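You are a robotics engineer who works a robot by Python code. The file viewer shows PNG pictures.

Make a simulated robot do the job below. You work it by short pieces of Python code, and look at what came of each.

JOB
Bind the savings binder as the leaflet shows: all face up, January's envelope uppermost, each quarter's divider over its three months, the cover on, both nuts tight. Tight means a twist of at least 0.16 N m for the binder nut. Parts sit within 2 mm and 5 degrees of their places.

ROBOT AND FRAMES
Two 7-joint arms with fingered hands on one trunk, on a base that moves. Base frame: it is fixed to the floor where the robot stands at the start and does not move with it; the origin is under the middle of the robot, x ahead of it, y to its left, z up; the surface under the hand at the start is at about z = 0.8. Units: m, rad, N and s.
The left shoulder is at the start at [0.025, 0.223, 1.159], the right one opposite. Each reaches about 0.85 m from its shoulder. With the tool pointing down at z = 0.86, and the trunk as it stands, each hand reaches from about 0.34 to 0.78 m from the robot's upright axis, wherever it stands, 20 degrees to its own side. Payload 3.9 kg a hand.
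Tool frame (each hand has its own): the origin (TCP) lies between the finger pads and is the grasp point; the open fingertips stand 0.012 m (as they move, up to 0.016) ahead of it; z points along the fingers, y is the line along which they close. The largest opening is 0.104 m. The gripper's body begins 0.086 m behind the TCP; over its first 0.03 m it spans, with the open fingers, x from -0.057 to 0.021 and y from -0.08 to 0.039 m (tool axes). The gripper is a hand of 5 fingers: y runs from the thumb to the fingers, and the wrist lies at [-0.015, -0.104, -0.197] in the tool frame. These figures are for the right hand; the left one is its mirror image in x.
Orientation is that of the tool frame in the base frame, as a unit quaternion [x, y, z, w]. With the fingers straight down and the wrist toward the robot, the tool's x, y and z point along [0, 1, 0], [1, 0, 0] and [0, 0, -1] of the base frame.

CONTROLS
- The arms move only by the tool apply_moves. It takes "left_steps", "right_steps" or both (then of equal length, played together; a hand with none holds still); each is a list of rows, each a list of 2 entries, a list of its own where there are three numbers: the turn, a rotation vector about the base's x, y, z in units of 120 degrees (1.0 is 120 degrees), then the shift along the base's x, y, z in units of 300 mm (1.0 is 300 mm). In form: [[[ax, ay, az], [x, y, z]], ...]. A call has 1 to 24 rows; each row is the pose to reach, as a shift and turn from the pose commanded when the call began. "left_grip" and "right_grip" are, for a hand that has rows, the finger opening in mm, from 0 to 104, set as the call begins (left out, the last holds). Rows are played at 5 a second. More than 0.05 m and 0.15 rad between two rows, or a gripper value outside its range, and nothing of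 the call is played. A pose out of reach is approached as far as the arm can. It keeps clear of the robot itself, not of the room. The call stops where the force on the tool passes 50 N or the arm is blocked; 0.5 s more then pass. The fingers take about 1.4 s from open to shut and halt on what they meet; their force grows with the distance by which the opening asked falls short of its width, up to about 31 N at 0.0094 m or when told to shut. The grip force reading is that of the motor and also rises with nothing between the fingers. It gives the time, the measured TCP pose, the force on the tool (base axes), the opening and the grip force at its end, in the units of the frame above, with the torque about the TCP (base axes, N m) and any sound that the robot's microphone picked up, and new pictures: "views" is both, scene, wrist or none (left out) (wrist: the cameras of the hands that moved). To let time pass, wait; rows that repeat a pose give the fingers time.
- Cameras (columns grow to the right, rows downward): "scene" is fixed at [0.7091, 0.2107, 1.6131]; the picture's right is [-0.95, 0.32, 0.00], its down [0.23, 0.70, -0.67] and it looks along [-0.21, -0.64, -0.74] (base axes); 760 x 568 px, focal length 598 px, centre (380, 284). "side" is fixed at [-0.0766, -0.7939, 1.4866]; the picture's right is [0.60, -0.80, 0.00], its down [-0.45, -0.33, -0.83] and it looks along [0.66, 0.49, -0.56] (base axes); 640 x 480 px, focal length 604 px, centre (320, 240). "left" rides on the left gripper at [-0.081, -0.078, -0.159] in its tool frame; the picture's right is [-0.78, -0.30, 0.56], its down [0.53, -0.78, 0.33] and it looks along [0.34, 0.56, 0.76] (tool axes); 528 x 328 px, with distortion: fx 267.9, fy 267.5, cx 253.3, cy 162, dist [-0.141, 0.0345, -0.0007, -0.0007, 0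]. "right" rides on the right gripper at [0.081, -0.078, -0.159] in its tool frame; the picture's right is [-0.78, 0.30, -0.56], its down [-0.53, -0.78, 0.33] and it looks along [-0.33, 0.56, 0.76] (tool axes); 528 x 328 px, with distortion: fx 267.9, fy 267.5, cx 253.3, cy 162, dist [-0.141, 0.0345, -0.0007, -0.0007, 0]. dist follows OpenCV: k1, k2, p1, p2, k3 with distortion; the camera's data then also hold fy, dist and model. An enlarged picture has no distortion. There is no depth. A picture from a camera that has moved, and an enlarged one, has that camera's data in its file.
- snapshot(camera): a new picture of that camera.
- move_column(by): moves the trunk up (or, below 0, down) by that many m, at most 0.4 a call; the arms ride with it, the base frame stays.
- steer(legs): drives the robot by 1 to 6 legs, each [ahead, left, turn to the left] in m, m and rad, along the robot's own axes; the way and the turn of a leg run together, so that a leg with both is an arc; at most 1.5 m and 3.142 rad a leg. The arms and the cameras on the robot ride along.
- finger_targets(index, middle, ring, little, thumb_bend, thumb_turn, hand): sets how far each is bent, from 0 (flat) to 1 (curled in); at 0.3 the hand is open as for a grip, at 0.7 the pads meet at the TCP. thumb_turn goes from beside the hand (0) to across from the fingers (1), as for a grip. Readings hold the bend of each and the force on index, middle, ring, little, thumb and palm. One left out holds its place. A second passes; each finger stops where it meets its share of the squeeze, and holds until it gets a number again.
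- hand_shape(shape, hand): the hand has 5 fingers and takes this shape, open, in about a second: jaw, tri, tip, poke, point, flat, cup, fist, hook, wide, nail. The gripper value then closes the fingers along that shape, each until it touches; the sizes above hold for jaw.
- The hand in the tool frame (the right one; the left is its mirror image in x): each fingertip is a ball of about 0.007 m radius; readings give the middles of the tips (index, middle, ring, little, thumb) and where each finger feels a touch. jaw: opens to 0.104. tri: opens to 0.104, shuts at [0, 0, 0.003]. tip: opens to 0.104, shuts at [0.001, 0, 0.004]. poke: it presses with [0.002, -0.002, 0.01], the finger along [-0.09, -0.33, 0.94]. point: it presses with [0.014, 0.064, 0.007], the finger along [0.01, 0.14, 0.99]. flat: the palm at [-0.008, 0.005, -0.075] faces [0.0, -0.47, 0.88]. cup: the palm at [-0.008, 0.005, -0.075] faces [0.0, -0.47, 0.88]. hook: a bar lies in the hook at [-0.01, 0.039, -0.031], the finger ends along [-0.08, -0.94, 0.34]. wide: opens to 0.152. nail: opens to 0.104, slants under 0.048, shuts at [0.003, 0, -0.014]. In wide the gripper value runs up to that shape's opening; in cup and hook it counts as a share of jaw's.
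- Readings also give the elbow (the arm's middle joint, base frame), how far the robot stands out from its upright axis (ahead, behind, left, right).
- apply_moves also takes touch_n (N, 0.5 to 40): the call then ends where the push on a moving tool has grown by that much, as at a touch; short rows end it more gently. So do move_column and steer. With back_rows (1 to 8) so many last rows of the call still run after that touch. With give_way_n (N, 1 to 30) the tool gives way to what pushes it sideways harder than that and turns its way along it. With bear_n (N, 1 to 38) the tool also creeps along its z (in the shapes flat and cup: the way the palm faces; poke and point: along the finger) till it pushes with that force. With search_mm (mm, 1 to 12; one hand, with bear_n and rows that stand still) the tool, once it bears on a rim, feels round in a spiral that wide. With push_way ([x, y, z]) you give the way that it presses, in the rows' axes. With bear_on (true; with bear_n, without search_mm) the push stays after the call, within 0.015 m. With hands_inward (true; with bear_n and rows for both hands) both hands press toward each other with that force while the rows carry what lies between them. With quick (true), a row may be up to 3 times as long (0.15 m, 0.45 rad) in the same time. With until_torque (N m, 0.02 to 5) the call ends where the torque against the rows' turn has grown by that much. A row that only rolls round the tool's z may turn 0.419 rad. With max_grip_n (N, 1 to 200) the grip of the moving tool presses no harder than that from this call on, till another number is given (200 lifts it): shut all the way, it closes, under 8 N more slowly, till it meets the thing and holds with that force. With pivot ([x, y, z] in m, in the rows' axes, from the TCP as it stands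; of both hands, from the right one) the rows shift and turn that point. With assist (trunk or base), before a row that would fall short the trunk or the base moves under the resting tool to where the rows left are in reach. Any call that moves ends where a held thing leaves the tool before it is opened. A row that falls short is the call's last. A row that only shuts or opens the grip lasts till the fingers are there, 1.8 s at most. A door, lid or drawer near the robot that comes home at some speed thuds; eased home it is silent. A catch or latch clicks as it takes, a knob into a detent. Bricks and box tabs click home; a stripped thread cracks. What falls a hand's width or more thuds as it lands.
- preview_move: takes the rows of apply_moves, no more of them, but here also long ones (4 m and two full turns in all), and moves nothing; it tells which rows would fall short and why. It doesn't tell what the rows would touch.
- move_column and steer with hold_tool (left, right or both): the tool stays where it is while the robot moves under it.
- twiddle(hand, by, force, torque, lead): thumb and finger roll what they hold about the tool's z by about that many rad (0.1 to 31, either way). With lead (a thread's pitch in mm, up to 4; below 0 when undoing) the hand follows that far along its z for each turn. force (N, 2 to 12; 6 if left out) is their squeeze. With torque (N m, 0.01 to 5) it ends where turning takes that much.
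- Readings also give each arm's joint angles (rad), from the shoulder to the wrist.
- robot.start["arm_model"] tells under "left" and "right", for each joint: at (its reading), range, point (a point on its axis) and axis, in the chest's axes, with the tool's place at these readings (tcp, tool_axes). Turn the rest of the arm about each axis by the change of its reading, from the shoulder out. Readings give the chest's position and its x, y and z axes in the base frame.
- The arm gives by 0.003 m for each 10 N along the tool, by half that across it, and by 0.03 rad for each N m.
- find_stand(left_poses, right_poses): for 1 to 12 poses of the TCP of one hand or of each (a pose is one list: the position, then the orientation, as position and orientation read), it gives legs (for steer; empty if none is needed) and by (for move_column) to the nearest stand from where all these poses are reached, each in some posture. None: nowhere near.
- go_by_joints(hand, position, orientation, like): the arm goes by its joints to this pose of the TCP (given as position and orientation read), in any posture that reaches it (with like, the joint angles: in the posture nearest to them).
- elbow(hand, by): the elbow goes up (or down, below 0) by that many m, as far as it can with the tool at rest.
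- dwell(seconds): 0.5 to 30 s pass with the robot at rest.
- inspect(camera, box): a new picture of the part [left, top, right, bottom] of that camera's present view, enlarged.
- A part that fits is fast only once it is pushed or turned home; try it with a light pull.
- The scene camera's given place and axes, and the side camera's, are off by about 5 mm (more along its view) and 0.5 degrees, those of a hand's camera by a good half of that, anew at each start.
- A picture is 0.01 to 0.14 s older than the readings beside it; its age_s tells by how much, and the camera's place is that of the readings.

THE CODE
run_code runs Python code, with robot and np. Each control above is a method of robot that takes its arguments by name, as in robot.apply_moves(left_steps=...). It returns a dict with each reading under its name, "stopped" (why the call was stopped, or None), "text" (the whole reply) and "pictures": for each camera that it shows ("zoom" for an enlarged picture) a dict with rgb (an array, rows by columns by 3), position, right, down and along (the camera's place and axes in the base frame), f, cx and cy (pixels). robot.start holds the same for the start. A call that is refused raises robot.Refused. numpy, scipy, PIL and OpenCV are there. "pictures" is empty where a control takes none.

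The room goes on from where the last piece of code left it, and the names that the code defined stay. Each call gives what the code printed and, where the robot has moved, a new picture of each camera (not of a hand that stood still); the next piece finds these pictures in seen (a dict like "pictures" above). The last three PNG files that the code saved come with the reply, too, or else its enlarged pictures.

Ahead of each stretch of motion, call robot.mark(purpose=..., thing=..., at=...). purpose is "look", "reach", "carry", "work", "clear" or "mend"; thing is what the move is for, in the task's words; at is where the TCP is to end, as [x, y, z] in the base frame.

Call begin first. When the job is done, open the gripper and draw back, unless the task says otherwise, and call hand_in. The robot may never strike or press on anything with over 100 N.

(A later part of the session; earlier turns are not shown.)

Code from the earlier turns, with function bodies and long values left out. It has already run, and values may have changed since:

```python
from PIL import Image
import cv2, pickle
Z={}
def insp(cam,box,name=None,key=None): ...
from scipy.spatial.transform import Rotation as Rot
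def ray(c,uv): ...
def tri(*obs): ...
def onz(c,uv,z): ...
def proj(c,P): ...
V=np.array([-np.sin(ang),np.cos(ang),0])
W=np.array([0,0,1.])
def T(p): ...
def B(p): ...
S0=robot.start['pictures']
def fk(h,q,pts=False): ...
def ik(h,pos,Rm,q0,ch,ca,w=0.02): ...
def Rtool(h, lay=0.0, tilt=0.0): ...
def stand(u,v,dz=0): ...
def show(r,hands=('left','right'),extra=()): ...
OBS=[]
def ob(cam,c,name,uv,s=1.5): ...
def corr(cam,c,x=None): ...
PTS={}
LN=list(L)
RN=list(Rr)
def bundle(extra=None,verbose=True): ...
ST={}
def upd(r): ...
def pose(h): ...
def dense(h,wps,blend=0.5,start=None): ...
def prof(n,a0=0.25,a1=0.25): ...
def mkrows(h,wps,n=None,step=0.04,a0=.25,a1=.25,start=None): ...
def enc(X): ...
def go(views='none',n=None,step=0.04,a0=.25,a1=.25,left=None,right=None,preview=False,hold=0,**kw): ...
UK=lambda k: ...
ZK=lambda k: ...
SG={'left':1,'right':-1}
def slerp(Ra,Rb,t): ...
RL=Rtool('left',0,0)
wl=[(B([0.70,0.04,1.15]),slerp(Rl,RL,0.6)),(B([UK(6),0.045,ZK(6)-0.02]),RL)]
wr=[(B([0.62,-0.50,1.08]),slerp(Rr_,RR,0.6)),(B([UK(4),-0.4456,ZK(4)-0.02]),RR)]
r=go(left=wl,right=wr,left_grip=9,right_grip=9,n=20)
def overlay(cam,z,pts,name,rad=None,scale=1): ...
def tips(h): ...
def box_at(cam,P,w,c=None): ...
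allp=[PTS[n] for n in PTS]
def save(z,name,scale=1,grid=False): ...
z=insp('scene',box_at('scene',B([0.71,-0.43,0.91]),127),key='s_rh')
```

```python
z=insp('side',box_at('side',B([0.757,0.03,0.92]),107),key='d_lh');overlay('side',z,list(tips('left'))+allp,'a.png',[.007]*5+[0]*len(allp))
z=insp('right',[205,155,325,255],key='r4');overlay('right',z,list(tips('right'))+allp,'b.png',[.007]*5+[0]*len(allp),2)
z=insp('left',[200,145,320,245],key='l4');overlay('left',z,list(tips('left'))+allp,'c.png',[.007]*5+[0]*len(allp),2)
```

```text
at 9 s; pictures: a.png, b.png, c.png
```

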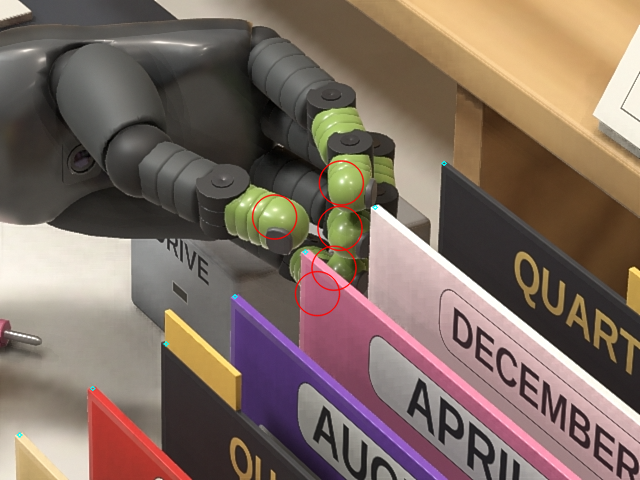

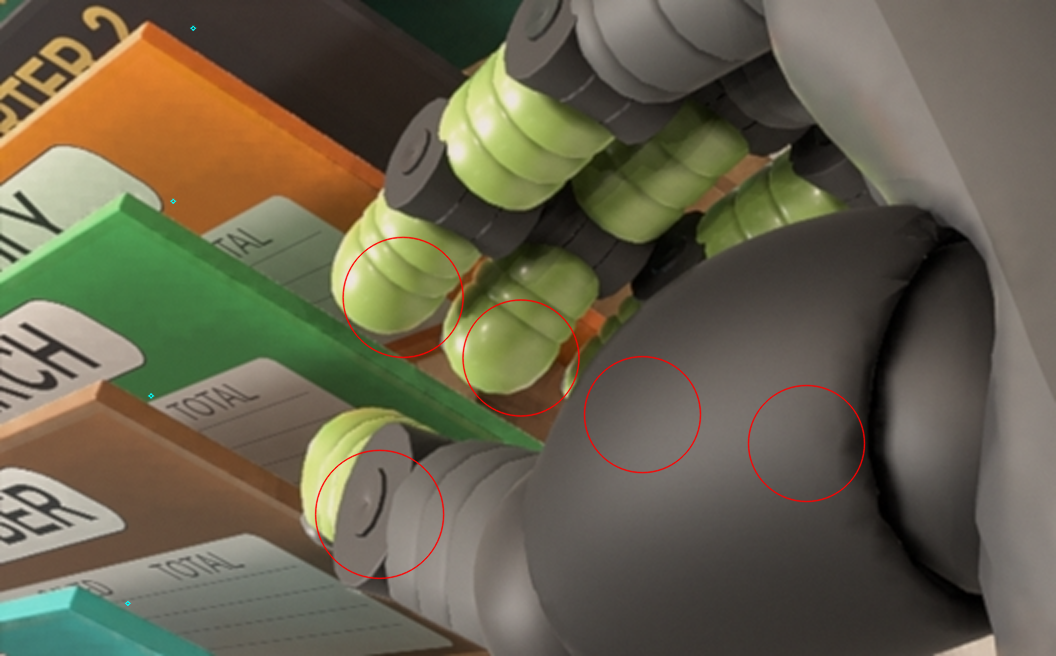

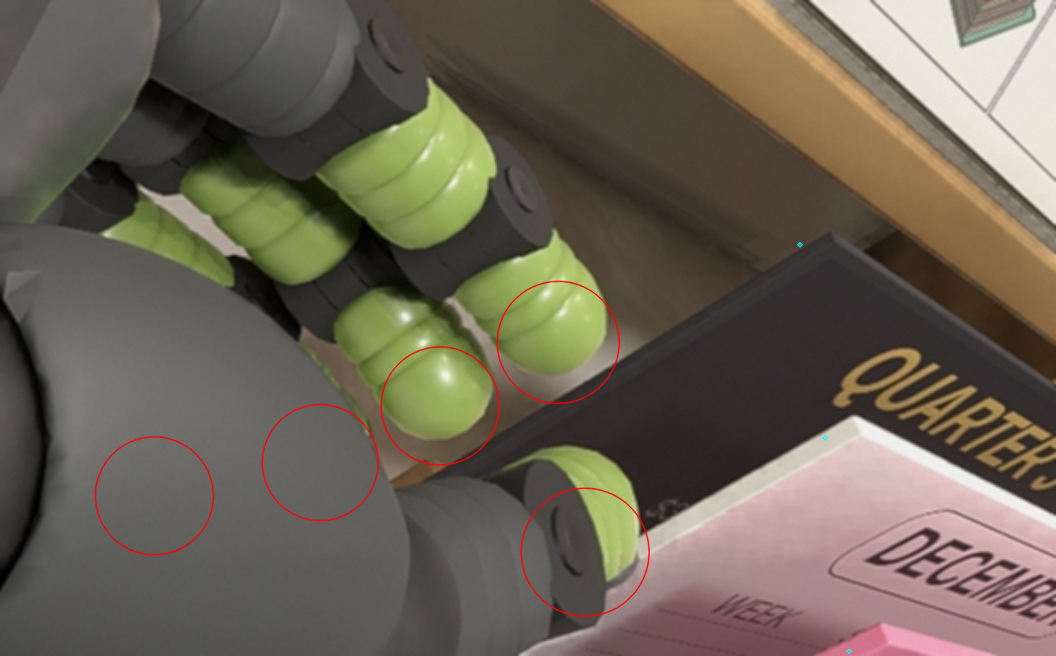

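```python
OBS[:]=[o for o in OBS if not (o[0]=='left' and o[2] in('nut1','nut2')) and not (o[0]=='right' and o[2] in ('postR','postL','cFR','cNR','cFL','jFR','jNR','jFL'))]
tl,tr=tips('left'),tips('right')
h2=lambda uv:(np.array(uv)-0.5)/2
for i,uv in [(0,(551,319)),(1,(437,384))]: ob('left',Z['l4'],tl[i],h2(uv),3)
for i,uv in [(0,(388,279)),(1,(503,339))]: ob('right',Z['r4'],tr[i],h2(uv),3)
for i,uv in [(0,(338,257)),(4,(414,280)),(1,(337,302))]: ob('scene',Z['s_rh'],tr[i],uv,3)
for i,uv in [(0,(300,277)),(4,(406,300)),(3,(298,456))]: ob('scene',Z['s_lh'],tl[i],uv,3.5)
for i,uv in [(0,(349,186)),(4,(283,223)),(1,(347,229))]: ob('side',Z['d_lh'],tl[i],uv,3)
for i,uv in [(0,(343,163)),(4,(279,214)),(1,(335,208))]: ob('side',Z['d_rh'],tr[i],uv,3)
for n,uv in [('Q3L',(541,133)),('DecL',(556,249)),('AprL',(574,383)),('AugL',(591,527)),('DecR',(779,361)),('AprR',(797,441)),('AugR',(813,529)),('CovL',(820,210)),('CovR',(906,299)),('Q2R',(881,363)),('JulR',(895,417)),('JulL',(813,376)),('MarR',(909,474)),('OctR',(924,531)),('JunR',(940,592))]:
    ob('left',Z['l3'],n,h2(uv),1)
for n,uv in [('CovL',(331,218)),('CovR',(491,16)),('Q2R',(521,132)),('JulR',(511,204)),('MarR',(502,285)),('OctR',(491,375)),('JunR',(478,471)),('JulL',(345,332)),('MarL',(335,387)),('JunL',(310,504)),('AprL',(245,444)),('AugL',(236,483)),('FebL',(216,567))]:
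    ob('right',Z['r3'],n,h2(uv),1)
s=bundle()
for n in PTS:print(n,T(PTS[n]))
for cam,c,n,uv,sg in OBS:
    p=PTS[n] if isinstance(n,str) else n
    e=proj(corr(cam,c),p)[0]-uv
    if np.abs(e).max()/sg>1.5:print(cam,n,e)
```

```text
Traceback (most recent call last):
  File "code21", line 15, in <module>
    s=bundle()
  File "code15", line 35, in bundle
    P0=np.array([tri(*[(o[1],o[3]) for o in OBS if o[2]==n])[0] for n in names]);idx={n:i for i,n in enumerate(names)}
                                                   ^^^^^^^
ValueError: The truth value of an array with more than one element is ambiguous. Use a.any() or a.all()
at 9 s; pictures: none, as the robot has not moved
```

```python
OBS[:]=[(a,b,(n if isinstance(n,str) else tuple(n)),uv,sg) for a,b,n,uv,sg in OBS]
def ob(cam,c,name,uv,s=1.5): OBS.append((cam,{k:v for k,v in c.items() if k!='rgb'},name if isinstance(name,str) else tuple(name),np.array(uv,float),s))
s=bundle()
for n in PTS:print(n,T(PTS[n]))
for cam,c,n,uv,sg in OBS:
    p=PTS[n] if isinstance(n,str) else np.array(n)
    e=proj(corr(cam,c),p)[0]-uv
    if np.abs(e).max()/sg>1.5:print(cam,n,e)
```

```text
cost 52.60085392503879 406
scene [-0.003  -0.0015  0.0028  0.0069  0.0101 -0.0062]
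side [-0.0005 -0.0004 -0.0041  0.0057 -0.0034 -0.0028]
left [-0.0006  0.0007 -0.006   0.0019 -0.0047 -0.0004]
right [ 0.0015 -0.0015 -0.0057  0.0014  0.0014 -0.0025]
AprL [0.729  0.0033 0.9406]
AprR [ 0.7284 -0.1766  0.9408]
AugL [0.7052 0.0035 0.9325]
AugR [ 0.7048 -0.1763  0.9326]
CovL [ 0.8003 -0.2198  0.9822]
CovR [ 0.799  -0.415   0.9828]
DecL [0.7535 0.0033 0.9486]
DecR [ 0.7522 -0.1767  0.9486]
FebL [0.6569 0.0034 0.9162]
FebR [ 0.6562 -0.1766  0.9162]
JanL [ 0.6315 -0.2269  0.9084]
JanR [ 0.6312 -0.4067  0.9086]
JulL [ 0.7519 -0.2272  0.9486]
JulR [ 0.7513 -0.4069  0.9487]
JunL [ 0.6797 -0.227   0.9246]
JunR [ 0.6796 -0.4066  0.9248]
MarL [ 0.7275 -0.2271  0.9406]
MarR [ 0.7274 -0.4069  0.9406]
MayL [0.6088 0.0013 0.9011]
MayR [ 0.6083 -0.1753  0.9011]
NovL [0.6328 0.0037 0.9082]
NovR [ 0.6323 -0.1759  0.9085]
OctL [ 0.7034 -0.2272  0.9324]
OctR [ 0.7033 -0.4068  0.9325]
Q1L [0.681  0.0022 0.9245]
Q1R [ 0.6804 -0.1755  0.9246]
Q2L [ 0.7755 -0.2274  0.9562]
Q2R [ 0.7753 -0.4068  0.9563]
Q3L [0.7773 0.0033 0.9564]
Q3R [ 0.7763 -0.1762  0.9562]
Q4L [ 0.6553 -0.227   0.9161]
Q4R [ 0.6557 -0.4067  0.9164]
SepL [ 0.6076 -0.2266  0.9004]
SepR [ 0.6071 -0.4069  0.9007]
cFL [ 0.5702 -0.1028  0.81  ]
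cFR [ 0.569  -0.2997  0.8101]
cNR [ 0.4554 -0.2996  0.8102]
jFL [ 0.5841 -0.0896  0.8093]
jFR [ 0.5828 -0.3133  0.8106]
jNR [ 0.4414 -0.3132  0.8111]
nut1 [0.4969 0.0716 0.814 ]
nut2 [0.5693 0.132  0.8141]
postL [ 0.4701 -0.1611  0.8651]
postR [ 0.4698 -0.2411  0.8651]
scene MayL [0.7591 3.0597]
right Q2R [-0.2212  2.931 ]
right CovR [-0.7811  3.1651]
scene (np.float64(0.734288648710762), np.float64(-0.24581874238722604), np.float64(0.8824397168222945)) [ 6.5003 -4.9025]
at 9 s; pictures: none, as the robot has not moved
```

```python
UK=lambda h,k:(0.6087 if h=='left' else 0.6072)+0.0241*k
ZK=lambda k:0.9006+0.008*k
VE={'left':0.0033,'right':-0.4068}
tgt=B([UK('left',6),VE['left']-0.002,ZK(6)-0.020])
robot.mark(purpose='reach',thing='December envelope',at=tgt.tolist())
r=go(left=[(tgt+V*0.022,RL,0.01),(tgt,RL)],n=7,touch_n=4)
show(r,('left',),extra=('left_fingertips',))
allp=[PTS[n] for n in PTS]
z=insp('scene',box_at('scene',B([0.757,0.01,0.92]),127),key='s_lh2');overlay('scene',z,list(tips('left'))+allp,'a.png',[.007]*5+[0]*len(allp))
z=insp('left',[200,145,320,245],key='l4b');overlay('left',z,list(tips('left'))+allp,'c.png',[.007]*5+[0]*len(allp),2)
```

```text
t 11.7 stopped None
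left T [0.7532 0.0033 0.9282] q [0.59, 0.39, -0.589, 0.392] F [ 1.   1.2 -1. ] M [0.02 0.01 0.  ] open 0.008 gf 0.1 ff [0.0, 0.3, 0.0, 0.1, 0.1, 0.1]
   j [0.447, 0.398, -0.127, 1.077, 2.03, -1.009, -0.086] elb [0.348 0.169 0.954]
left_fingertips [[-0.0059, 0.0115, 0.0042], [0.0113, 0.0111, 0.0038], [0.0271, 0.0124, 0.0001], [0.0431, 0.014, -0.0115], [-0.0005, -0.0121, 0.0037]]
at 12 s; pictures: scene, left, side, a.png, c.png
```

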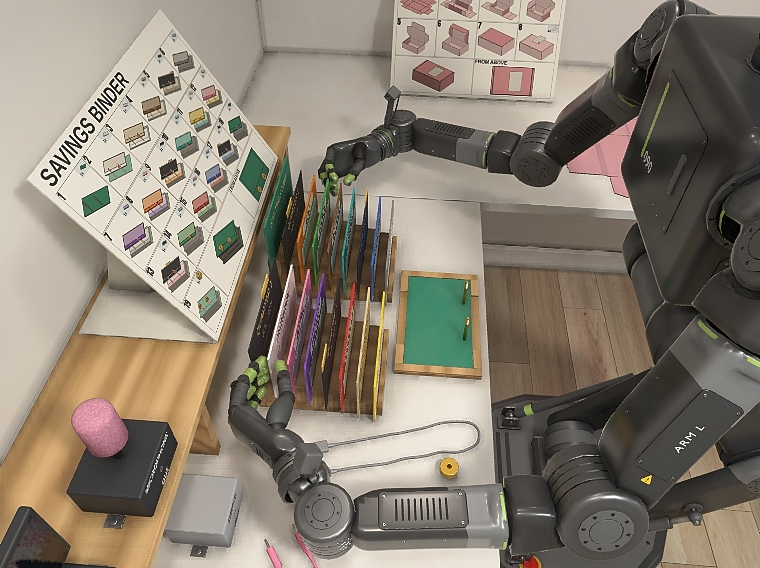

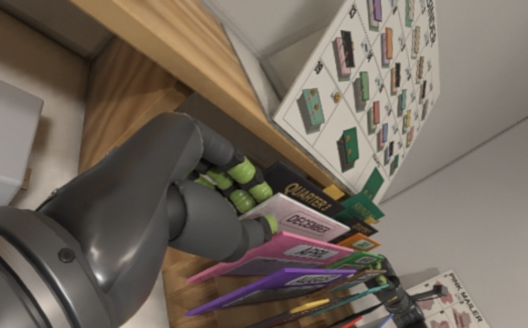

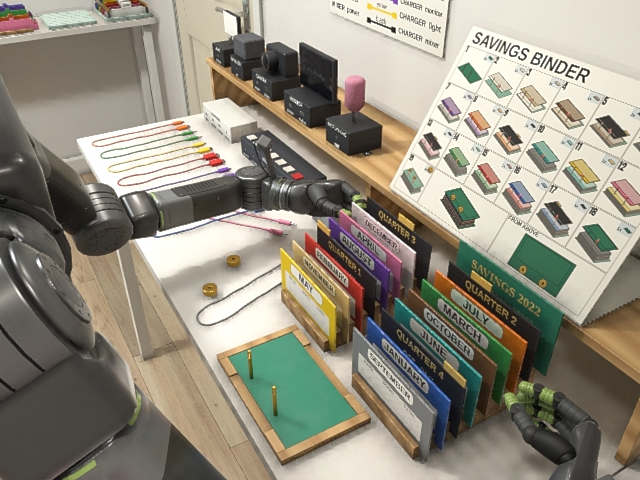

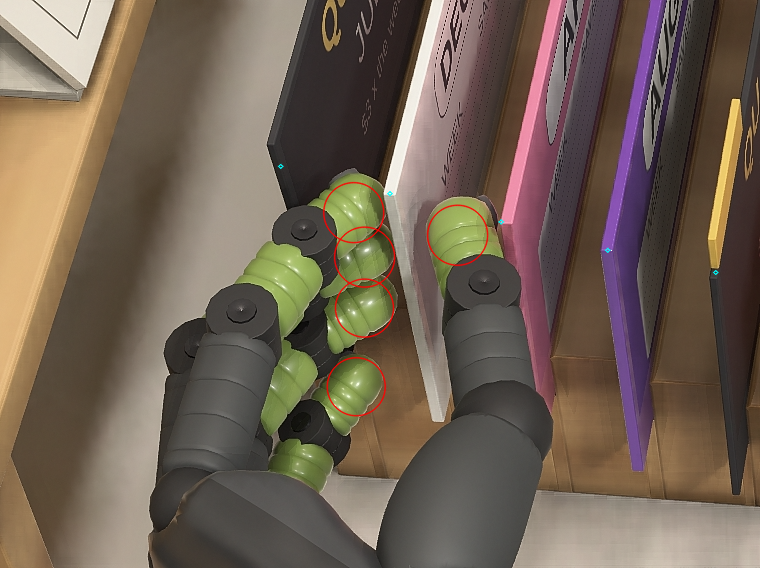

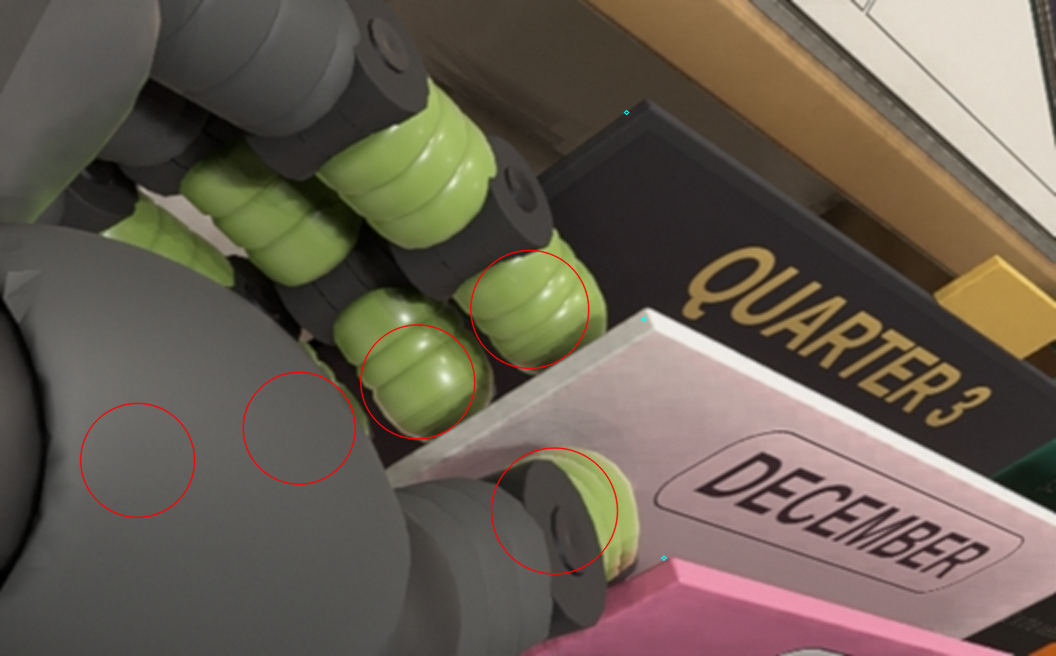

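```python
def grip(h,mm,rows=1,views='none',**kw):
    r=robot.apply_moves(**{h+'_steps':[[[0,0,0],[0,0,0]]]*rows,h+'_grip':mm},views=views,**kw);upd(r);return r
p,Rm=pose('left')
r=go(left=[(p-V*0.002,Rm)],n=2)
show(r,('left',))
r=grip('left',0,max_grip_n=20)
show(r,('left',),extra=('left_fingertips','left_bend'))
print(r['text'])
z=insp('scene',box_at('scene',B([0.757,0.01,0.92]),127),key='s_lh2');overlay('scene',z,list(tips('left'))+allp,'a.png',[.007]*5+[0]*len(allp))
```

```text
t 12.3 stopped None
left T [0.7524 0.001  0.9284] q [0.59, 0.39, -0.589, 0.392] F [-0.2  1.2 -0.1] M [ 0.    0.   -0.01] open 0.008 gf 0.2 ff [0.0, 0.5, 0.0, 0.1, 0.0, 0.0]
   j [0.445, 0.396, -0.127, 1.079, 2.028, -1.005, -0.086] elb [0.347 0.166 0.952]
t 13.2 stopped None
left T [ 0.753  -0.0007  0.927 ] q [0.59, 0.39, -0.589, 0.392] F [ 2.2  0.  -1. ] M [ 0.   -0.09  0.  ] open 0.0001 gf 19.7 ff [9.8, 3.6, 4.2, 0.0, 16.0, 0.1]
   j [0.445, 0.394, -0.127, 1.077, 2.028, -1.005, -0.087] elb [0.347 0.166 0.952]
left_fingertips [[-0.0066, 0.0051, 0.0041], [0.0111, 0.0055, 0.0021], [0.0287, 0.0064, 0.0011], [0.0428, 0.0021, -0.0119], [0.0002, -0.0074, 0.0032]]
left_bend [0.7, 0.71, 0.7, 0.71, 0.7, 1.0]
time_s: 13.2
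left_position: [0.6944, -0.2912, 0.927]
left_orientation: [0.59, 0.39, -0.589, 0.392]
left_force: [2.0, -0.8, -1.0]
left_mean force: [0.54, 0.09, 0.13]
left_torque: [-0.03, -0.08, 0.0]
left_opening: 0.0001
left_grip_force: 19.7
left_shape: jaw
left_bend: [0.7, 0.71, 0.7, 0.71, 0.7, 1.0]
left_finger forces: [9.8, 3.6, 4.2, 0.0, 16.0, 0.1]
left_fingertips: [[-0.0066, 0.0051, 0.0041], [0.0111, 0.0055, 0.0021], [0.0287, 0.0064, 0.0011], [0.0428, 0.0021, -0.0119], [0.0002, -0.0074, 0.0032]]
left_touch: [[-0.007, 0.0005, 0.0035], [0.0112, 0.001, 0.0035], [0.0279, 0.001, 0.0008], -, [0.0004, -0.0019, 0.0029]]
left_joint angles: [0.445, 0.394, -0.127, 1.077, 2.028, -1.005, -0.087]
left_elbow: [0.384, 0.0192, 0.9522]
right_position: [0.4829, -0.6845, 0.9102]
right_orientation: [0.589, 0.393, 0.587, -0.391]
right_force: [0.3, 0.5, 0.0]
right_mean force: [-0.05, -0.19, -0.2]
right_torque: [0.01, 0.01, -0.02]
right_opening: 0.008
right_grip_force: 0.1
right_shape: jaw
right_bend: [0.67, 0.66, 0.66, 0.66, 0.67, 1.0]
right_finger forces: [0.0, 0.0, 0.0, 0.1, 0.0, 0.1]
right_fingertips: [[0.0062, 0.0108, 0.0043], [-0.0108, 0.0118, 0.0036], [-0.0269, 0.0118, -0.0004], [-0.0427, 0.0139, -0.0119], [0.0006, -0.0138, 0.003]]
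right_joint angles: [0.384, 0.339, 0.286, 1.028, 1.784, -1.34, -0.087]
right_elbow: [0.1056, -0.607, 0.9401]
left joints allow a turn about the tool's z of: [0.698, -1.92]
trunk travel left (down, up): [-0.334, 0.057]
robot x, y, heading: [0.1045, -0.2374, -0.398]
stands out: [0.612, 0.345, 0.431, 0.514]
chest position: [0.0816, -0.2309, 1.2206]
chest axes: [[0.9218, -0.3874, -0.0142], [0.3874, 0.9219, 0.0003], [0.013, -0.0058, 0.9999]]
at 13 s; pictures: scene, left, side, a.png
```

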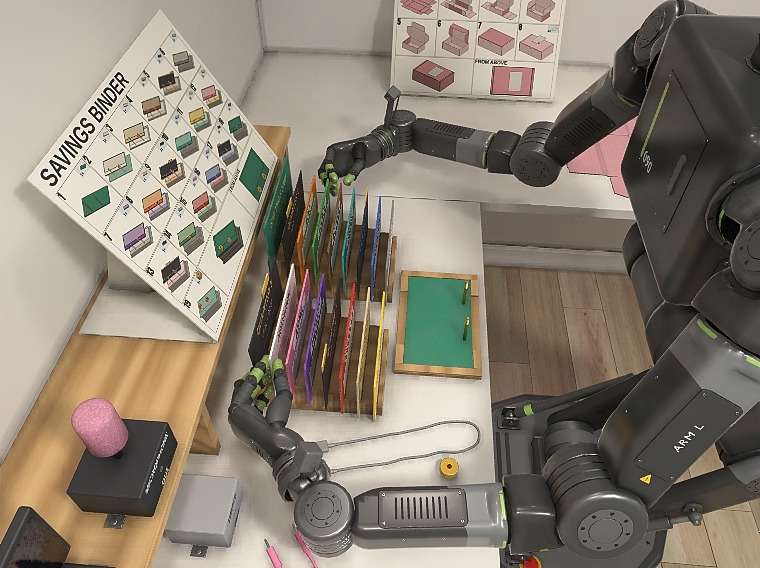

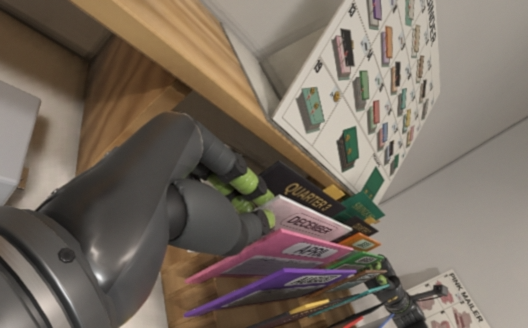

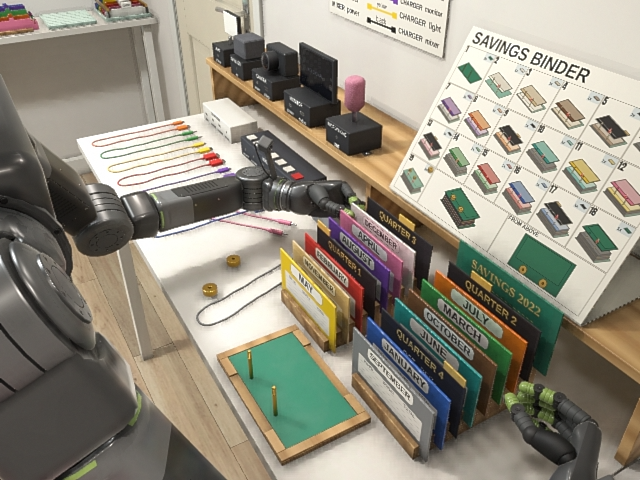

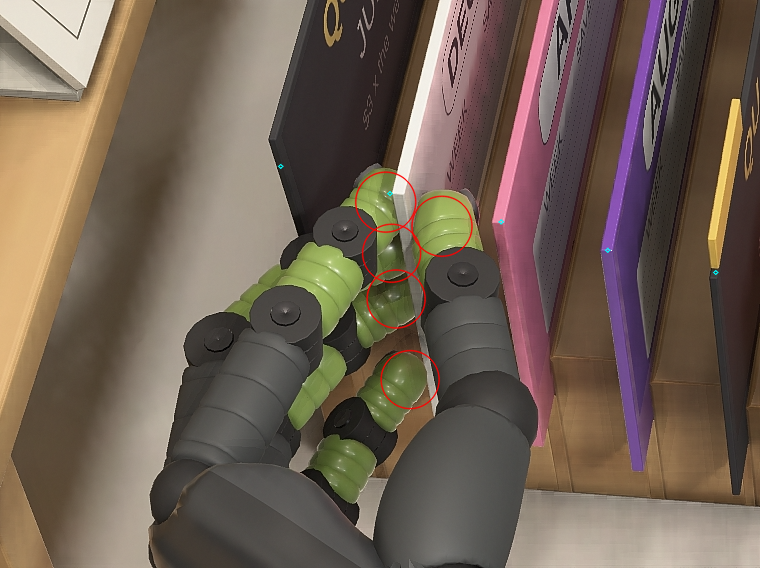

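```python
p,Rm=pose('left')
tg=p+W*0.110
robot.mark(purpose='carry',thing='December envelope',at=tg.tolist())
r=go(left=[(tg,RL)],n=8,a0=.5,a1=.2)
show(r,('left',),extra=('left_fingertips','left_touch'))
z=insp('scene',box_at('scene',B([0.753,-0.08,1.01]),220),'a.png',key='s_h')
z=insp('side',box_at('side',B([0.753,-0.08,1.01]),150),'b.png',key='d_h')
```

```text
t 15.3 stopped None
left T [0.7531 0.     1.0371] q [-0.585, -0.396, 0.589, -0.393] F [-0.6 -0.5 -0.5] M [ 0.04 -0.01 -0.02] open 0.0001 gf 19.4 ff [13.2, 3.2, 2.6, 0.1, 19.1, 0.0]
   j [0.473, 0.532, -0.18, 1.396, 1.951, -0.871, 0.293] elb [0.347 0.207 0.974]
left_fingertips [[-0.0072, 0.0048, 0.0044], [0.0114, 0.0048, 0.0034], [0.0271, 0.004, 0.0009], [0.0414, 0.0023, -0.0123], [-0.0007, -0.0068, 0.0027]]
left_touch [[-0.0082, 0.001, 0.0049], [0.0113, 0.0007, 0.0025], [0.0273, -0.001, 0.0], None, [-0.0008, -0.0039, 0.0033]]
at 15 s; pictures: scene, left, side, a.png, b.png
```

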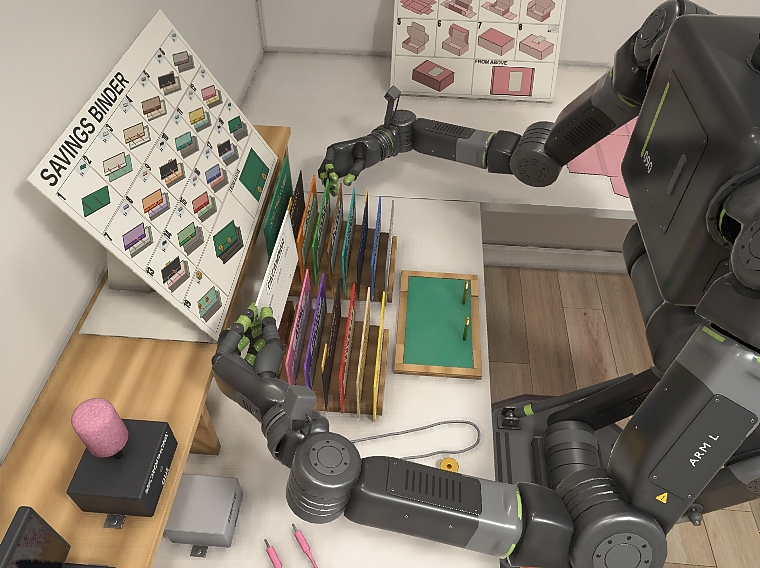

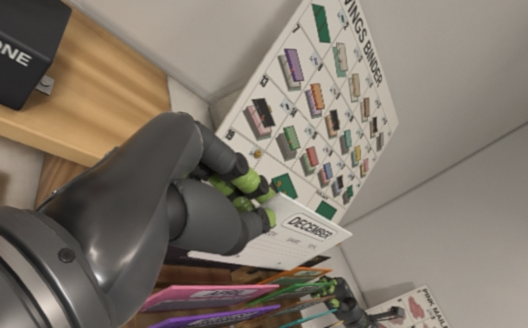

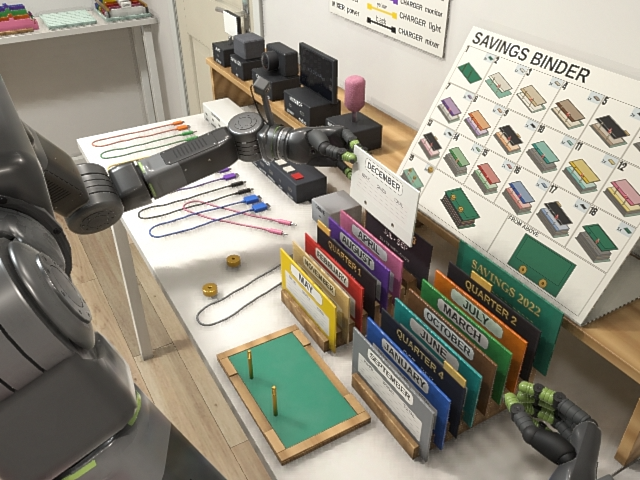

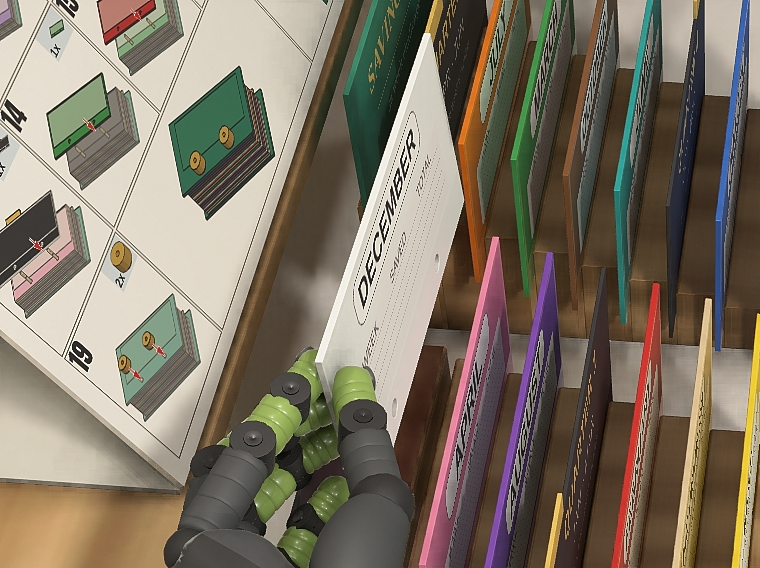

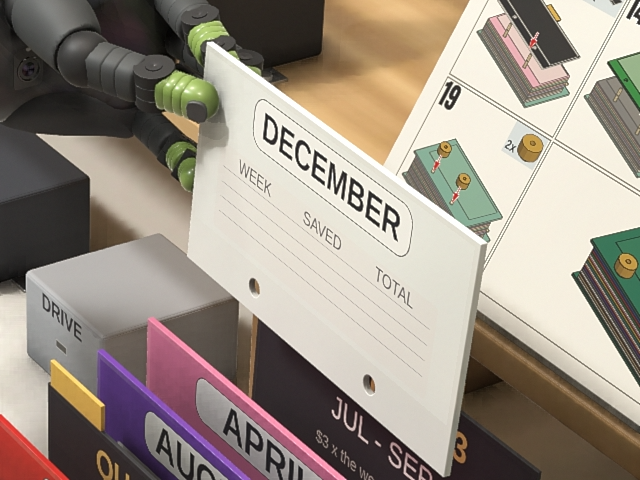

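```python
cs,cd=corr('scene',Z['s_h']),corr('side',Z['d_h'])
pp={n:tri((cs,a),(cd,b)) for n,a,b in [('TL',(325,363),(207,41)),('TR',(431,35),(480,243)),('BR',(464,212),(446,476)),('hL',(394.5,408),(254,286)),('hR',(437,263),(369,385))]}
for n,(p_,e) in pp.items():print(n,T(p_),e)
P={n:v[0] for n,v in pp.items()}
b=(P['TL']-P['TR']);print('w',np.linalg.norm(b));b/=np.linalg.norm(b)
a=P['TR']-P['BR'];print('h',np.linalg.norm(a),a@b);a-=b*(a@b);a/=np.linalg.norm(a);n_=np.cross(a,b)
print('axes',T(a),T(b),T(n_))
for k in P:print(k,(P[k]-P['BR'])@np.c_[a,b,n_])
z=insp('side',box_at('side',(P['hL']+P['hR'])/2,107),'b.png',key='d_h2')
```

```text
TL [0.7522 0.0032 1.0599] [0.0006, 0.0006]
TR [ 0.7464 -0.1765  1.0582] [0.0001, 0.0001]
BR [ 0.7425 -0.1735  0.9601] [0.0019, 0.0019]
hL [ 0.7461 -0.0459  0.9756] [0.0, 0.0]
hR [ 0.7433 -0.1267  0.9745] [0.0001, 0.0001]
w 0.17981634634956425
h 0.09826521766290217 -0.001967602496633884
axes [ 0.0403 -0.0105  0.9991] [0.0322 0.9994 0.0092] [-0.9987  0.0318  0.0406]
TL [0.0982 0.1778 0.    ]
TR [ 0.0982 -0.002  -0.    ]
BR [0. 0. 0.]
hL [0.0144 0.1278 0.0011]
hR [0.014  0.0469 0.0013]
at 15 s; pictures: b.png
```

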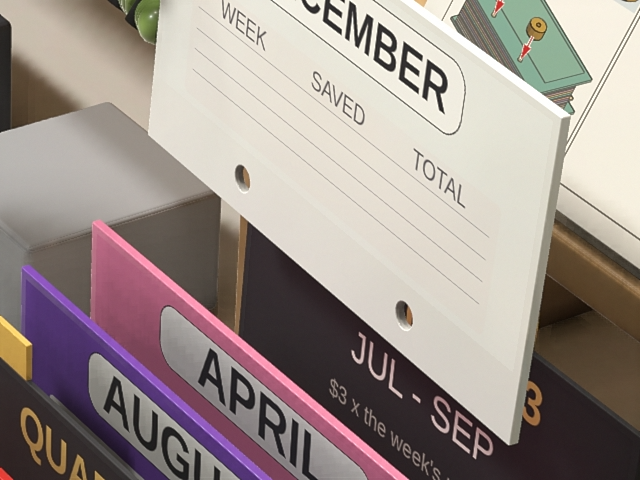

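```python
from scipy.ndimage import map_coordinates
ENV=dict(w=0.180,top=0.085,bot=0.015,t=0.003,r=0.0045)
def model_edges(dim,hand=None):
    w,tp,bt,t,rr=dim['w']/2,dim['top'],dim['bot'],dim['t'],dim['r']
    E=[]  # (points, tangent, normalA, normalB, weight)
    def seg(p,q,n1,n2,k):
        s=np.linspace(0.06,0.94,k)[:,None];p=np.array(p);q=np.array(q)
        E.append((p+(q-p)*s,np.tile((q-p)/np.linalg.norm(q-p),(k,1)),np.tile(n1,(k,1)),np.tile(n2,(k,1)),np.ones(k)))
    for zc,nz in ((t/2,1),(-t/2,-1)):
        seg((tp,-w,zc),(tp,w,zc),(0,0,nz),(1,0,0),36);seg((-bt,-w,zc),(-bt,w,zc),(0,0,nz),(-1,0,0),36)
        seg((-bt,w,zc),(tp,w,zc),(0,0,nz),(0,1,0),24);seg((-bt,-w,zc),(tp,-w,zc),(0,0,nz),(0,-1,0),24)
    th=np.linspace(0,2*np.pi,24,endpoint=False)
    for bb in (-0.04,0.04):
        E.append((np.c_[rr*np.cos(th),bb+rr*np.sin(th),th*0+t/2],np.c_[-np.sin(th),np.cos(th),th*0],np.tile((0,0,1),(24,1)),np.tile((0,0,1),(24,1)),np.ones(24)*1.5))
    P,Tn,N1,N2,Wt=[np.concatenate([e[i] for e in E]).astype(float) for i in range(5)]
    if hand:
        m=~((P[:,1]*SG[hand]>w-0.012)&(P[:,0]>0.045));P,Tn,N1,N2,Wt=P[m],Tn[m],N1[m],N2[m],Wt[m]
    return P,Tn,N1,N2,Wt
def grads(rgb,s):
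    g=cv2.GaussianBlur(np.sqrt(rgb.astype(np.float32)/255)*255,(0,0),s)
    gx=cv2.Sobel(g,cv2.CV_32F,1,0,ksize=3)/8*s;gy=cv2.Sobel(g,cv2.CV_32F,0,1,ksize=3)/8*s
    return gx,gy
def score(views,o,Rs,X,ed,G):
    P,Tn,N1,N2,Wt=ed;Rx=Rot.from_rotvec(X[:,3:]).as_matrix()@Rs;tot=np.zeros(len(X))
    for c,(gx,gy) in zip(views,G):
        vd=(c['position']-o)@Rs-P;a=(N1*vd).sum(1)>0;b=(N2*vd).sum(1)>0
        vis=a|b;w=Wt*np.where(a&b&(np.abs(N1-N2).sum(1)>0),0.6,1.0);p=P[vis];tn=Tn[vis];w=w[vis]
        Pw=np.einsum('kij,nj->kni',Rx,p)+(o+X[:,None,:3]);Tw=np.einsum('kij,nj->kni',Rx,tn)
        uv=proj(c,Pw.reshape(-1,3));d=proj(c,(Pw+Tw*0.001).reshape(-1,3))-uv;d/=np.linalg.norm(d,axis=1)[:,None]
        mx=(uv[:,0]-0.5*0).reshape(len(X),-1).astype(np.float32);my=(uv[:,1]).reshape(len(X),-1).astype(np.float32)
        sx=cv2.remap(gx,mx,my,cv2.INTER_LINEAR);sy=cv2.remap(gy,mx,my,cv2.INTER_LINEAR);d=d.reshape(len(X),-1,2)
        gn=np.linalg.norm(-sx*d[...,1:2]+sy*d[...,0:1],axis=2);gt=np.linalg.norm(sx*d[...,0:1]+sy*d[...,1:2],axis=2)
        v=np.maximum(gn-gt,0);tot+=(np.log1p(v/3)*w).sum(1)
    return tot
def fit(views,o,Rs,dim,hand=None,sp=0.003,sr=0.03,seed=0):
    rng=np.random.default_rng(seed);ed=model_edges(dim,hand);best=None
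    GG={s:[grads(c['rgb'],s) for c in views] for s in (3.,1.8,1.)}
    for rep in range(3):
        mu=np.zeros(6);C=np.diag(np.r_[[sp]*3,[sr]*3]**2)
        for s,its in ((3.,6),(1.8,7),(1.,9)):
            for it in range(its):
                X=rng.multivariate_normal(mu,C,300 if s==3. else 160);sc=score(views,o,Rs,X,ed,GG[s]);el=X[np.argsort(-sc)[:24]]
                C=0.35*C+0.65*((el-mu).T@(el-mu)/len(el));mu=el.mean(0)
        sc=score(views,o,Rs,mu[None],ed,GG[1.])[0]
        if best is None or sc>best[0]:best=(sc,mu)
    sc,mu=best
    return o+mu[:3],Rot.from_rotvec(mu[3:]).as_matrix()@Rs,sc
def draw(c,o,Rs,dim,extra=()):
    im=np.ascontiguousarray(c['rgb'].copy());P,Tn,N1,N2,Wt=model_edges(dim);vd=(c['position']-o)@Rs-P
    vis=((N1*vd).sum(1)>0)|((N2*vd).sum(1)>0)
    for uv in proj(c,P[vis][::2]@Rs.T+o): cv2.circle(im,(int(round(uv[0]*8)),int(round(uv[1]*8))),7,(255,0,0),-1,cv2.LINE_AA,3)
    for p in extra:
        uv=proj(c,p)[0];cv2.circle(im,(int(round(uv[0]*8)),int(round(uv[1]*8))),10,(0,255,255),-1,cv2.LINE_AA,3)
    return im
import time
t0=time.time()
o0=(P['hL']+P['hR'])/2-n_*0.0015;Rs0=np.c_[a,b,n_]
for dim in (ENV,dict(ENV,top=0.086,bot=0.014),dict(ENV,top=0.084,bot=0.016),dict(ENV,r=0.004),dict(ENV,r=0.00425),dict(ENV,t=0.0025)):
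    o1,Rs1,sc=fit([cs,cd],o0,Rs0,dim,'left',sp=.002,sr=.02);print(dim,round(sc,1),T(o1),T(Rs1[:,2]),T(Rs1[:,1]),round(time.time()-t0,1))
o1,Rs1,sc=fit([cs,cd],o0,Rs0,ENV,'left')
Image.fromarray(draw(cs,o1,Rs1,ENV)).save('a.png');Image.fromarray(draw(cd,o1,Rs1,ENV)).save('b.png')
```

```text
{'w': 0.18, 'top': 0.085, 'bot': 0.015, 't': 0.003, 'r': 0.0045} 671.9 [ 0.7465 -0.0862  0.9773] [-0.9986  0.0305  0.0422] [0.031  0.9995 0.0103] 5.6
{'w': 0.18, 'top': 0.086, 'bot': 0.014, 't': 0.003, 'r': 0.0045} 712.1 [ 0.7465 -0.0861  0.9763] [-0.9987  0.0308  0.0418] [0.0312 0.9995 0.0108] 10.6
{'w': 0.18, 'top': 0.084, 'bot': 0.016, 't': 0.003, 'r': 0.0045} 652.3 [ 0.7463 -0.0861  0.9745] [-0.9976  0.0333  0.0602] [0.0338 0.9994 0.0066] 15.6
{'w': 0.18, 'top': 0.085, 'bot': 0.015, 't': 0.003, 'r': 0.004} 667.4 [ 0.7466 -0.0858  0.9751] [-0.9984  0.0316  0.0474] [0.0324 0.9993 0.0161] 20.7
{'w': 0.18, 'top': 0.085, 'bot': 0.015, 't': 0.003, 'r': 0.00425} 670.7 [ 0.7465 -0.0861  0.9772] [-0.9986  0.03    0.0429] [0.0305 0.9995 0.0116] 25.1
{'w': 0.18, 'top': 0.085, 'bot': 0.015, 't': 0.0025, 'r': 0.0045} 662.2 [ 0.7463 -0.0861  0.9772] [-0.9985  0.0299  0.0448] [0.0305 0.9994 0.0131] 28.5
at 15 s; pictures: a.png, b.png
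```

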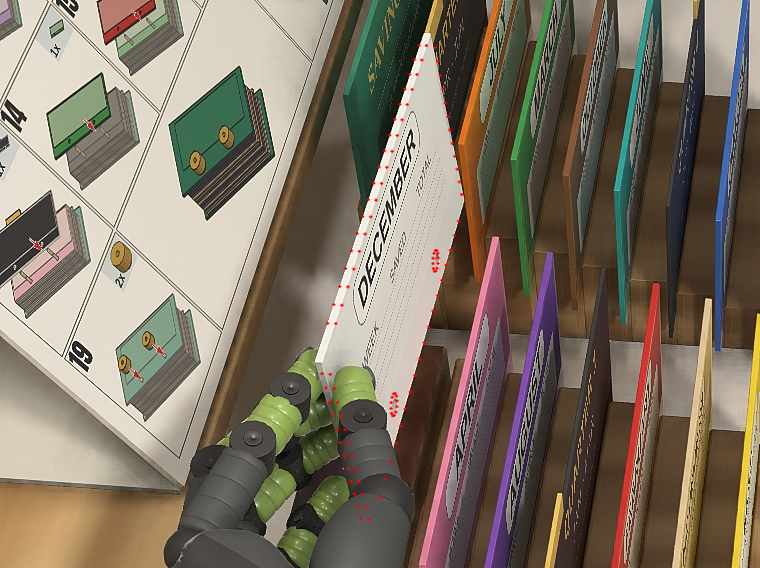

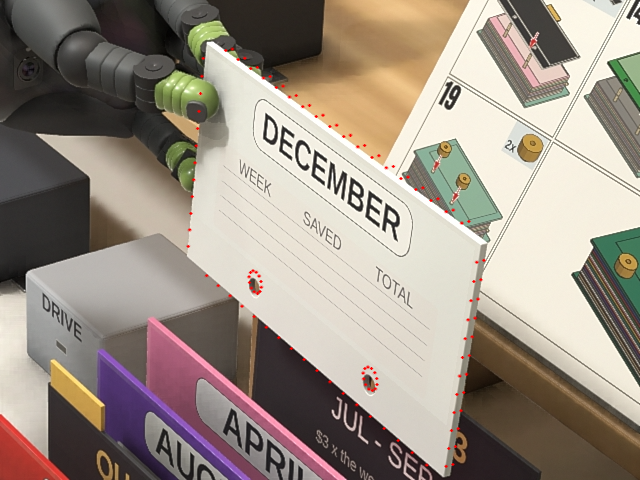

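```python
HS=np.array([[.006,.007,.004,.007],[.006,.015,-.009,.008],[.006,.024,-.031,.009],[.008,.022,-.05,.009],[.008,.02,-.07,.011],
[-.011,.007,.004,.007],[-.011,.021,-.006,.008],[-.011,.03,-.016,.008],[-.011,.039,-.027,.009],[-.011,.034,-.05,.009],[-.011,.028,-.075,.011],
[-.028,.007,0,.007],[-.028,.02,-.01,.008],[-.028,.037,-.031,.009],[-.028,.028,-.075,.011],
[-.043,.007,-.012,.007],[-.044,.018,-.026,.008],[-.045,.026,-.043,.009],[-.046,.02,-.08,.011],
[0,-.008,.003,.008],[0,-.017,-.018,.009],[0,-.03,-.05,.013],[0,-.04,-.09,.02],
[-.018,-.003,-.10,.04],[-.018,-.03,-.125,.04],[-.016,-.06,-.15,.04],[-.015,-.104,-.197,.06],[.086,-.086,-.17,.022],[.045,-.075,-.165,.012]])
INRACK={'left':dict(enumerate(LN)),'right':dict(enumerate(RN))}
STACK=[0.810]
def boxes(skip=None):
    bx={'table':([.428,-2,.7],[1.2,2,.800]),'table2':([-1,-2,.7],[1.2,-.542,.800]),'shelf':([.821,-.55,.942],[1.1,2,.962]),'legL':([.836,.058,.8],[1.1,.078,.95]),'legR':([.832,-.55,.8],[1.1,-.528,.95]),
    'leaf1':([.826,-.44,.96],[1.1,-.005,1.0]),'leaf2':([.85,-.44,1.0],[1.1,-.005,1.1]),'mic':([.825,.15,.96],[.93,.27,1.1]),'drive':([.785,.125,.8],[.9,.205,.845]),
    'jig':([.441,-.314,.8],[.584,-.089,.8112]),'stack':([.455,-.292,.8],[.558,-.11,STACK[0]]),'nut1':([.483,.058,.8],[.511,.086,.815]),'nut2':([.555,.118,.8],[.583,.146,.815]),
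    'pL':([.467,-.164,.8],[.473,-.158,.865]),'pR':([.467,-.244,.8],[.473,-.238,.865])}
    for h in INRACK:
        v0,v1=(-.1766,.0033) if h=='left' else (-.4068,-.227)
        for k in range(8 if h=='left' else 9):
            bx['rack%s%d'%(h[0],k)]=([UK(h,k)-.022,v0+.014,.8],[UK(h,k)+.012,v1-.014,ZK(k)-.07])
        for k,n in INRACK[h].items():
            if n==skip:continue
            e=.008 if n=='Cov' else 0;tp=.018 if n=='Cov' else(.012 if n in('Q1','Q4','Q2','Q3') else 0)
            bx[n]=([UK(h,k)-.002,v0-e,ZK(k)-.1],[UK(h,k)+.002,v1+e,ZK(k)+tp])
    return bx
def clearance(h,wps,held=None,dim=None,skip=None,lim=0.012,start=None,op=0.0):
    X,s=dense(h,wps,start=start);p0,R0=pose(h) if start is None else start
    S=HS.copy();S[:19,1]+=op/2;S[19:21,1]-=op/2
    if h=='left':S[:,0]*=-1
    groups={'hand':S}
    if held is not None:
        aa,bb=np.meshgrid(np.linspace(-dim['bot'],dim['top'],9),np.linspace(-dim['w']/2,dim['w']/2,13))
        Q=np.c_[aa.ravel(),bb.ravel(),aa.ravel()*0]@held[1].T+held[0];groups['sheet']=np.c_[Q,np.full(len(Q),.0015)]
    bx=boxes(skip);res={}
    for g,S in groups.items():
        Pw=np.array([T(S[:,:3]@(Rot.from_rotvec(x[3:]).as_matrix()@R0).T+p0+x[:3]) for x in X])
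        for n,(lo,hi) in bx.items():
            d=np.linalg.norm(np.maximum(np.maximum(np.array(lo)-Pw,Pw-np.array(hi)),0),axis=2)-S[:,3]
            i,j=np.unravel_index(d.argmin(),d.shape)
            if d[i,j]<lim:res[g+'-'+n]=(round(float(d[i,j])*1000,1),round(float(s[i]/s[-1]),2),int(j))
    return res
def inhand(h,o,Rs):
    p,Rm=pose(h);return Rm.T@(o-p),Rm.T@Rs
PM=(PTS['postL']+PTS['postR'])/2
bV=PTS['postL']-PTS['postR'];bV[2]=0;bV/=np.linalg.norm(bV);aU=np.cross(bV,W)
def sheet_at(z,phi,du=0,dv=0):
    Rs=Rot.from_rotvec(-bV*np.deg2rad(phi)).as_matrix()@np.c_[aU,bV,W]
    return np.r_[PM[:2],z]+aU*du+bV*dv,Rs
def tool_for(held,o,Rs):
    Rm=Rs@held[1].T;return o-Rm@held[0],Rm
held=inhand('left',o1-Rs1[:,0]*0.0015,Rs1);print(held)
del INRACK['left'][6]
ph,Rh=tool_for(held,*sheet_at(0.878,9))
p,Rm=pose('left')
wps=[(B([0.555,T(ph)[1]+0.01,1.01]),slerp(Rm,Rh,0.85),0.07),(ph,Rh)]
print(T(ph),clearance('left',wps,held,ENV))
go(left=wps,preview=True)
```

```text
(array([ 0.0616, -0.0071,  0.0859]), array([[-0.9993, -0.013 , -0.0362],
       [ 0.0356,  0.0394, -0.9986],
       [ 0.0144, -0.9991, -0.0389]]))
[ 0.5303 -0.1144  0.886 ] {'sheet-pL': (11.3, 1.0, 82), 'sheet-pR': (11.3, 1.0, 28)}
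16 every row is in reach
left fingertips at the last pose, as now bent (base frame): [[0.45, -0.318, 0.883], [0.434, -0.309, 0.88], [0.42, -0.3, 0.878], [0.41, -0.284, 0.877], [0.442, -0.313, 0.894]]
at 15 s; pictures: scene, side
```

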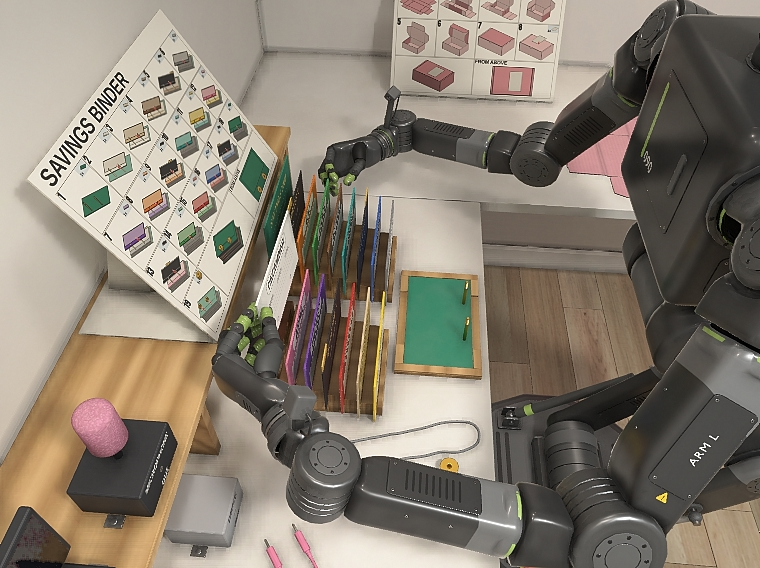

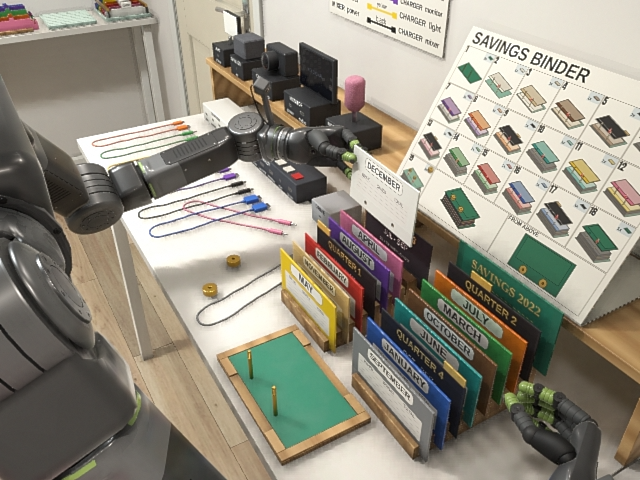

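```python
ph,Rh=tool_for(held,*sheet_at(0.887,9))
wps=[(B([0.555,T(ph)[1]+0.01,1.01]),slerp(Rm,Rh,0.85),0.07),(ph,Rh)]
robot.mark(purpose='carry',thing='December envelope',at=ph.tolist())
r=go(left=wps,n=17)
show(r,('left',),extra=('left_fingertips','left_touch'))
def jigviews():
    c=B([0.505,-0.201,0.88])
    a=insp('scene',box_at('scene',c,150));b=insp('side',box_at('side',c,190))
    return [corr('scene',a),corr('side',b)]
vs=jigviews()
Image.fromarray(vs[0]['rgb']).save('a.png');Image.fromarray(vs[1]['rgb']).save('b.png')
```

```text
t 19.1 stopped None
left T [ 0.5289 -0.115   0.897 ] q [-0.205, -0.69, 0.691, 0.065] F [-0.3  0.3 -0.7] M [ 0.04 -0.   -0.01] open 0.0001 gf 20.5 ff [13.7, 3.6, 2.1, 0.1, 19.3, 0.1]
   j [0.253, 0.878, -0.7, 2.054, 1.421, -0.885, 2.075] elb [0.268 0.286 1.009]
left_fingertips [[-0.0059, 0.0049, 0.005], [0.0099, 0.0058, 0.0033], [0.0261, 0.003, -0.0004], [0.0414, 0.0023, -0.0123], [-0.0007, -0.0068, 0.0027]]
left_touch [[-0.0066, 0.0018, 0.0057], [0.0099, 0.0004, 0.0028], [0.0258, -0.002, 0.0], None, [0.0004, -0.0022, 0.0035]]
at 19 s; pictures: scene, left, side, a.png, b.png
```

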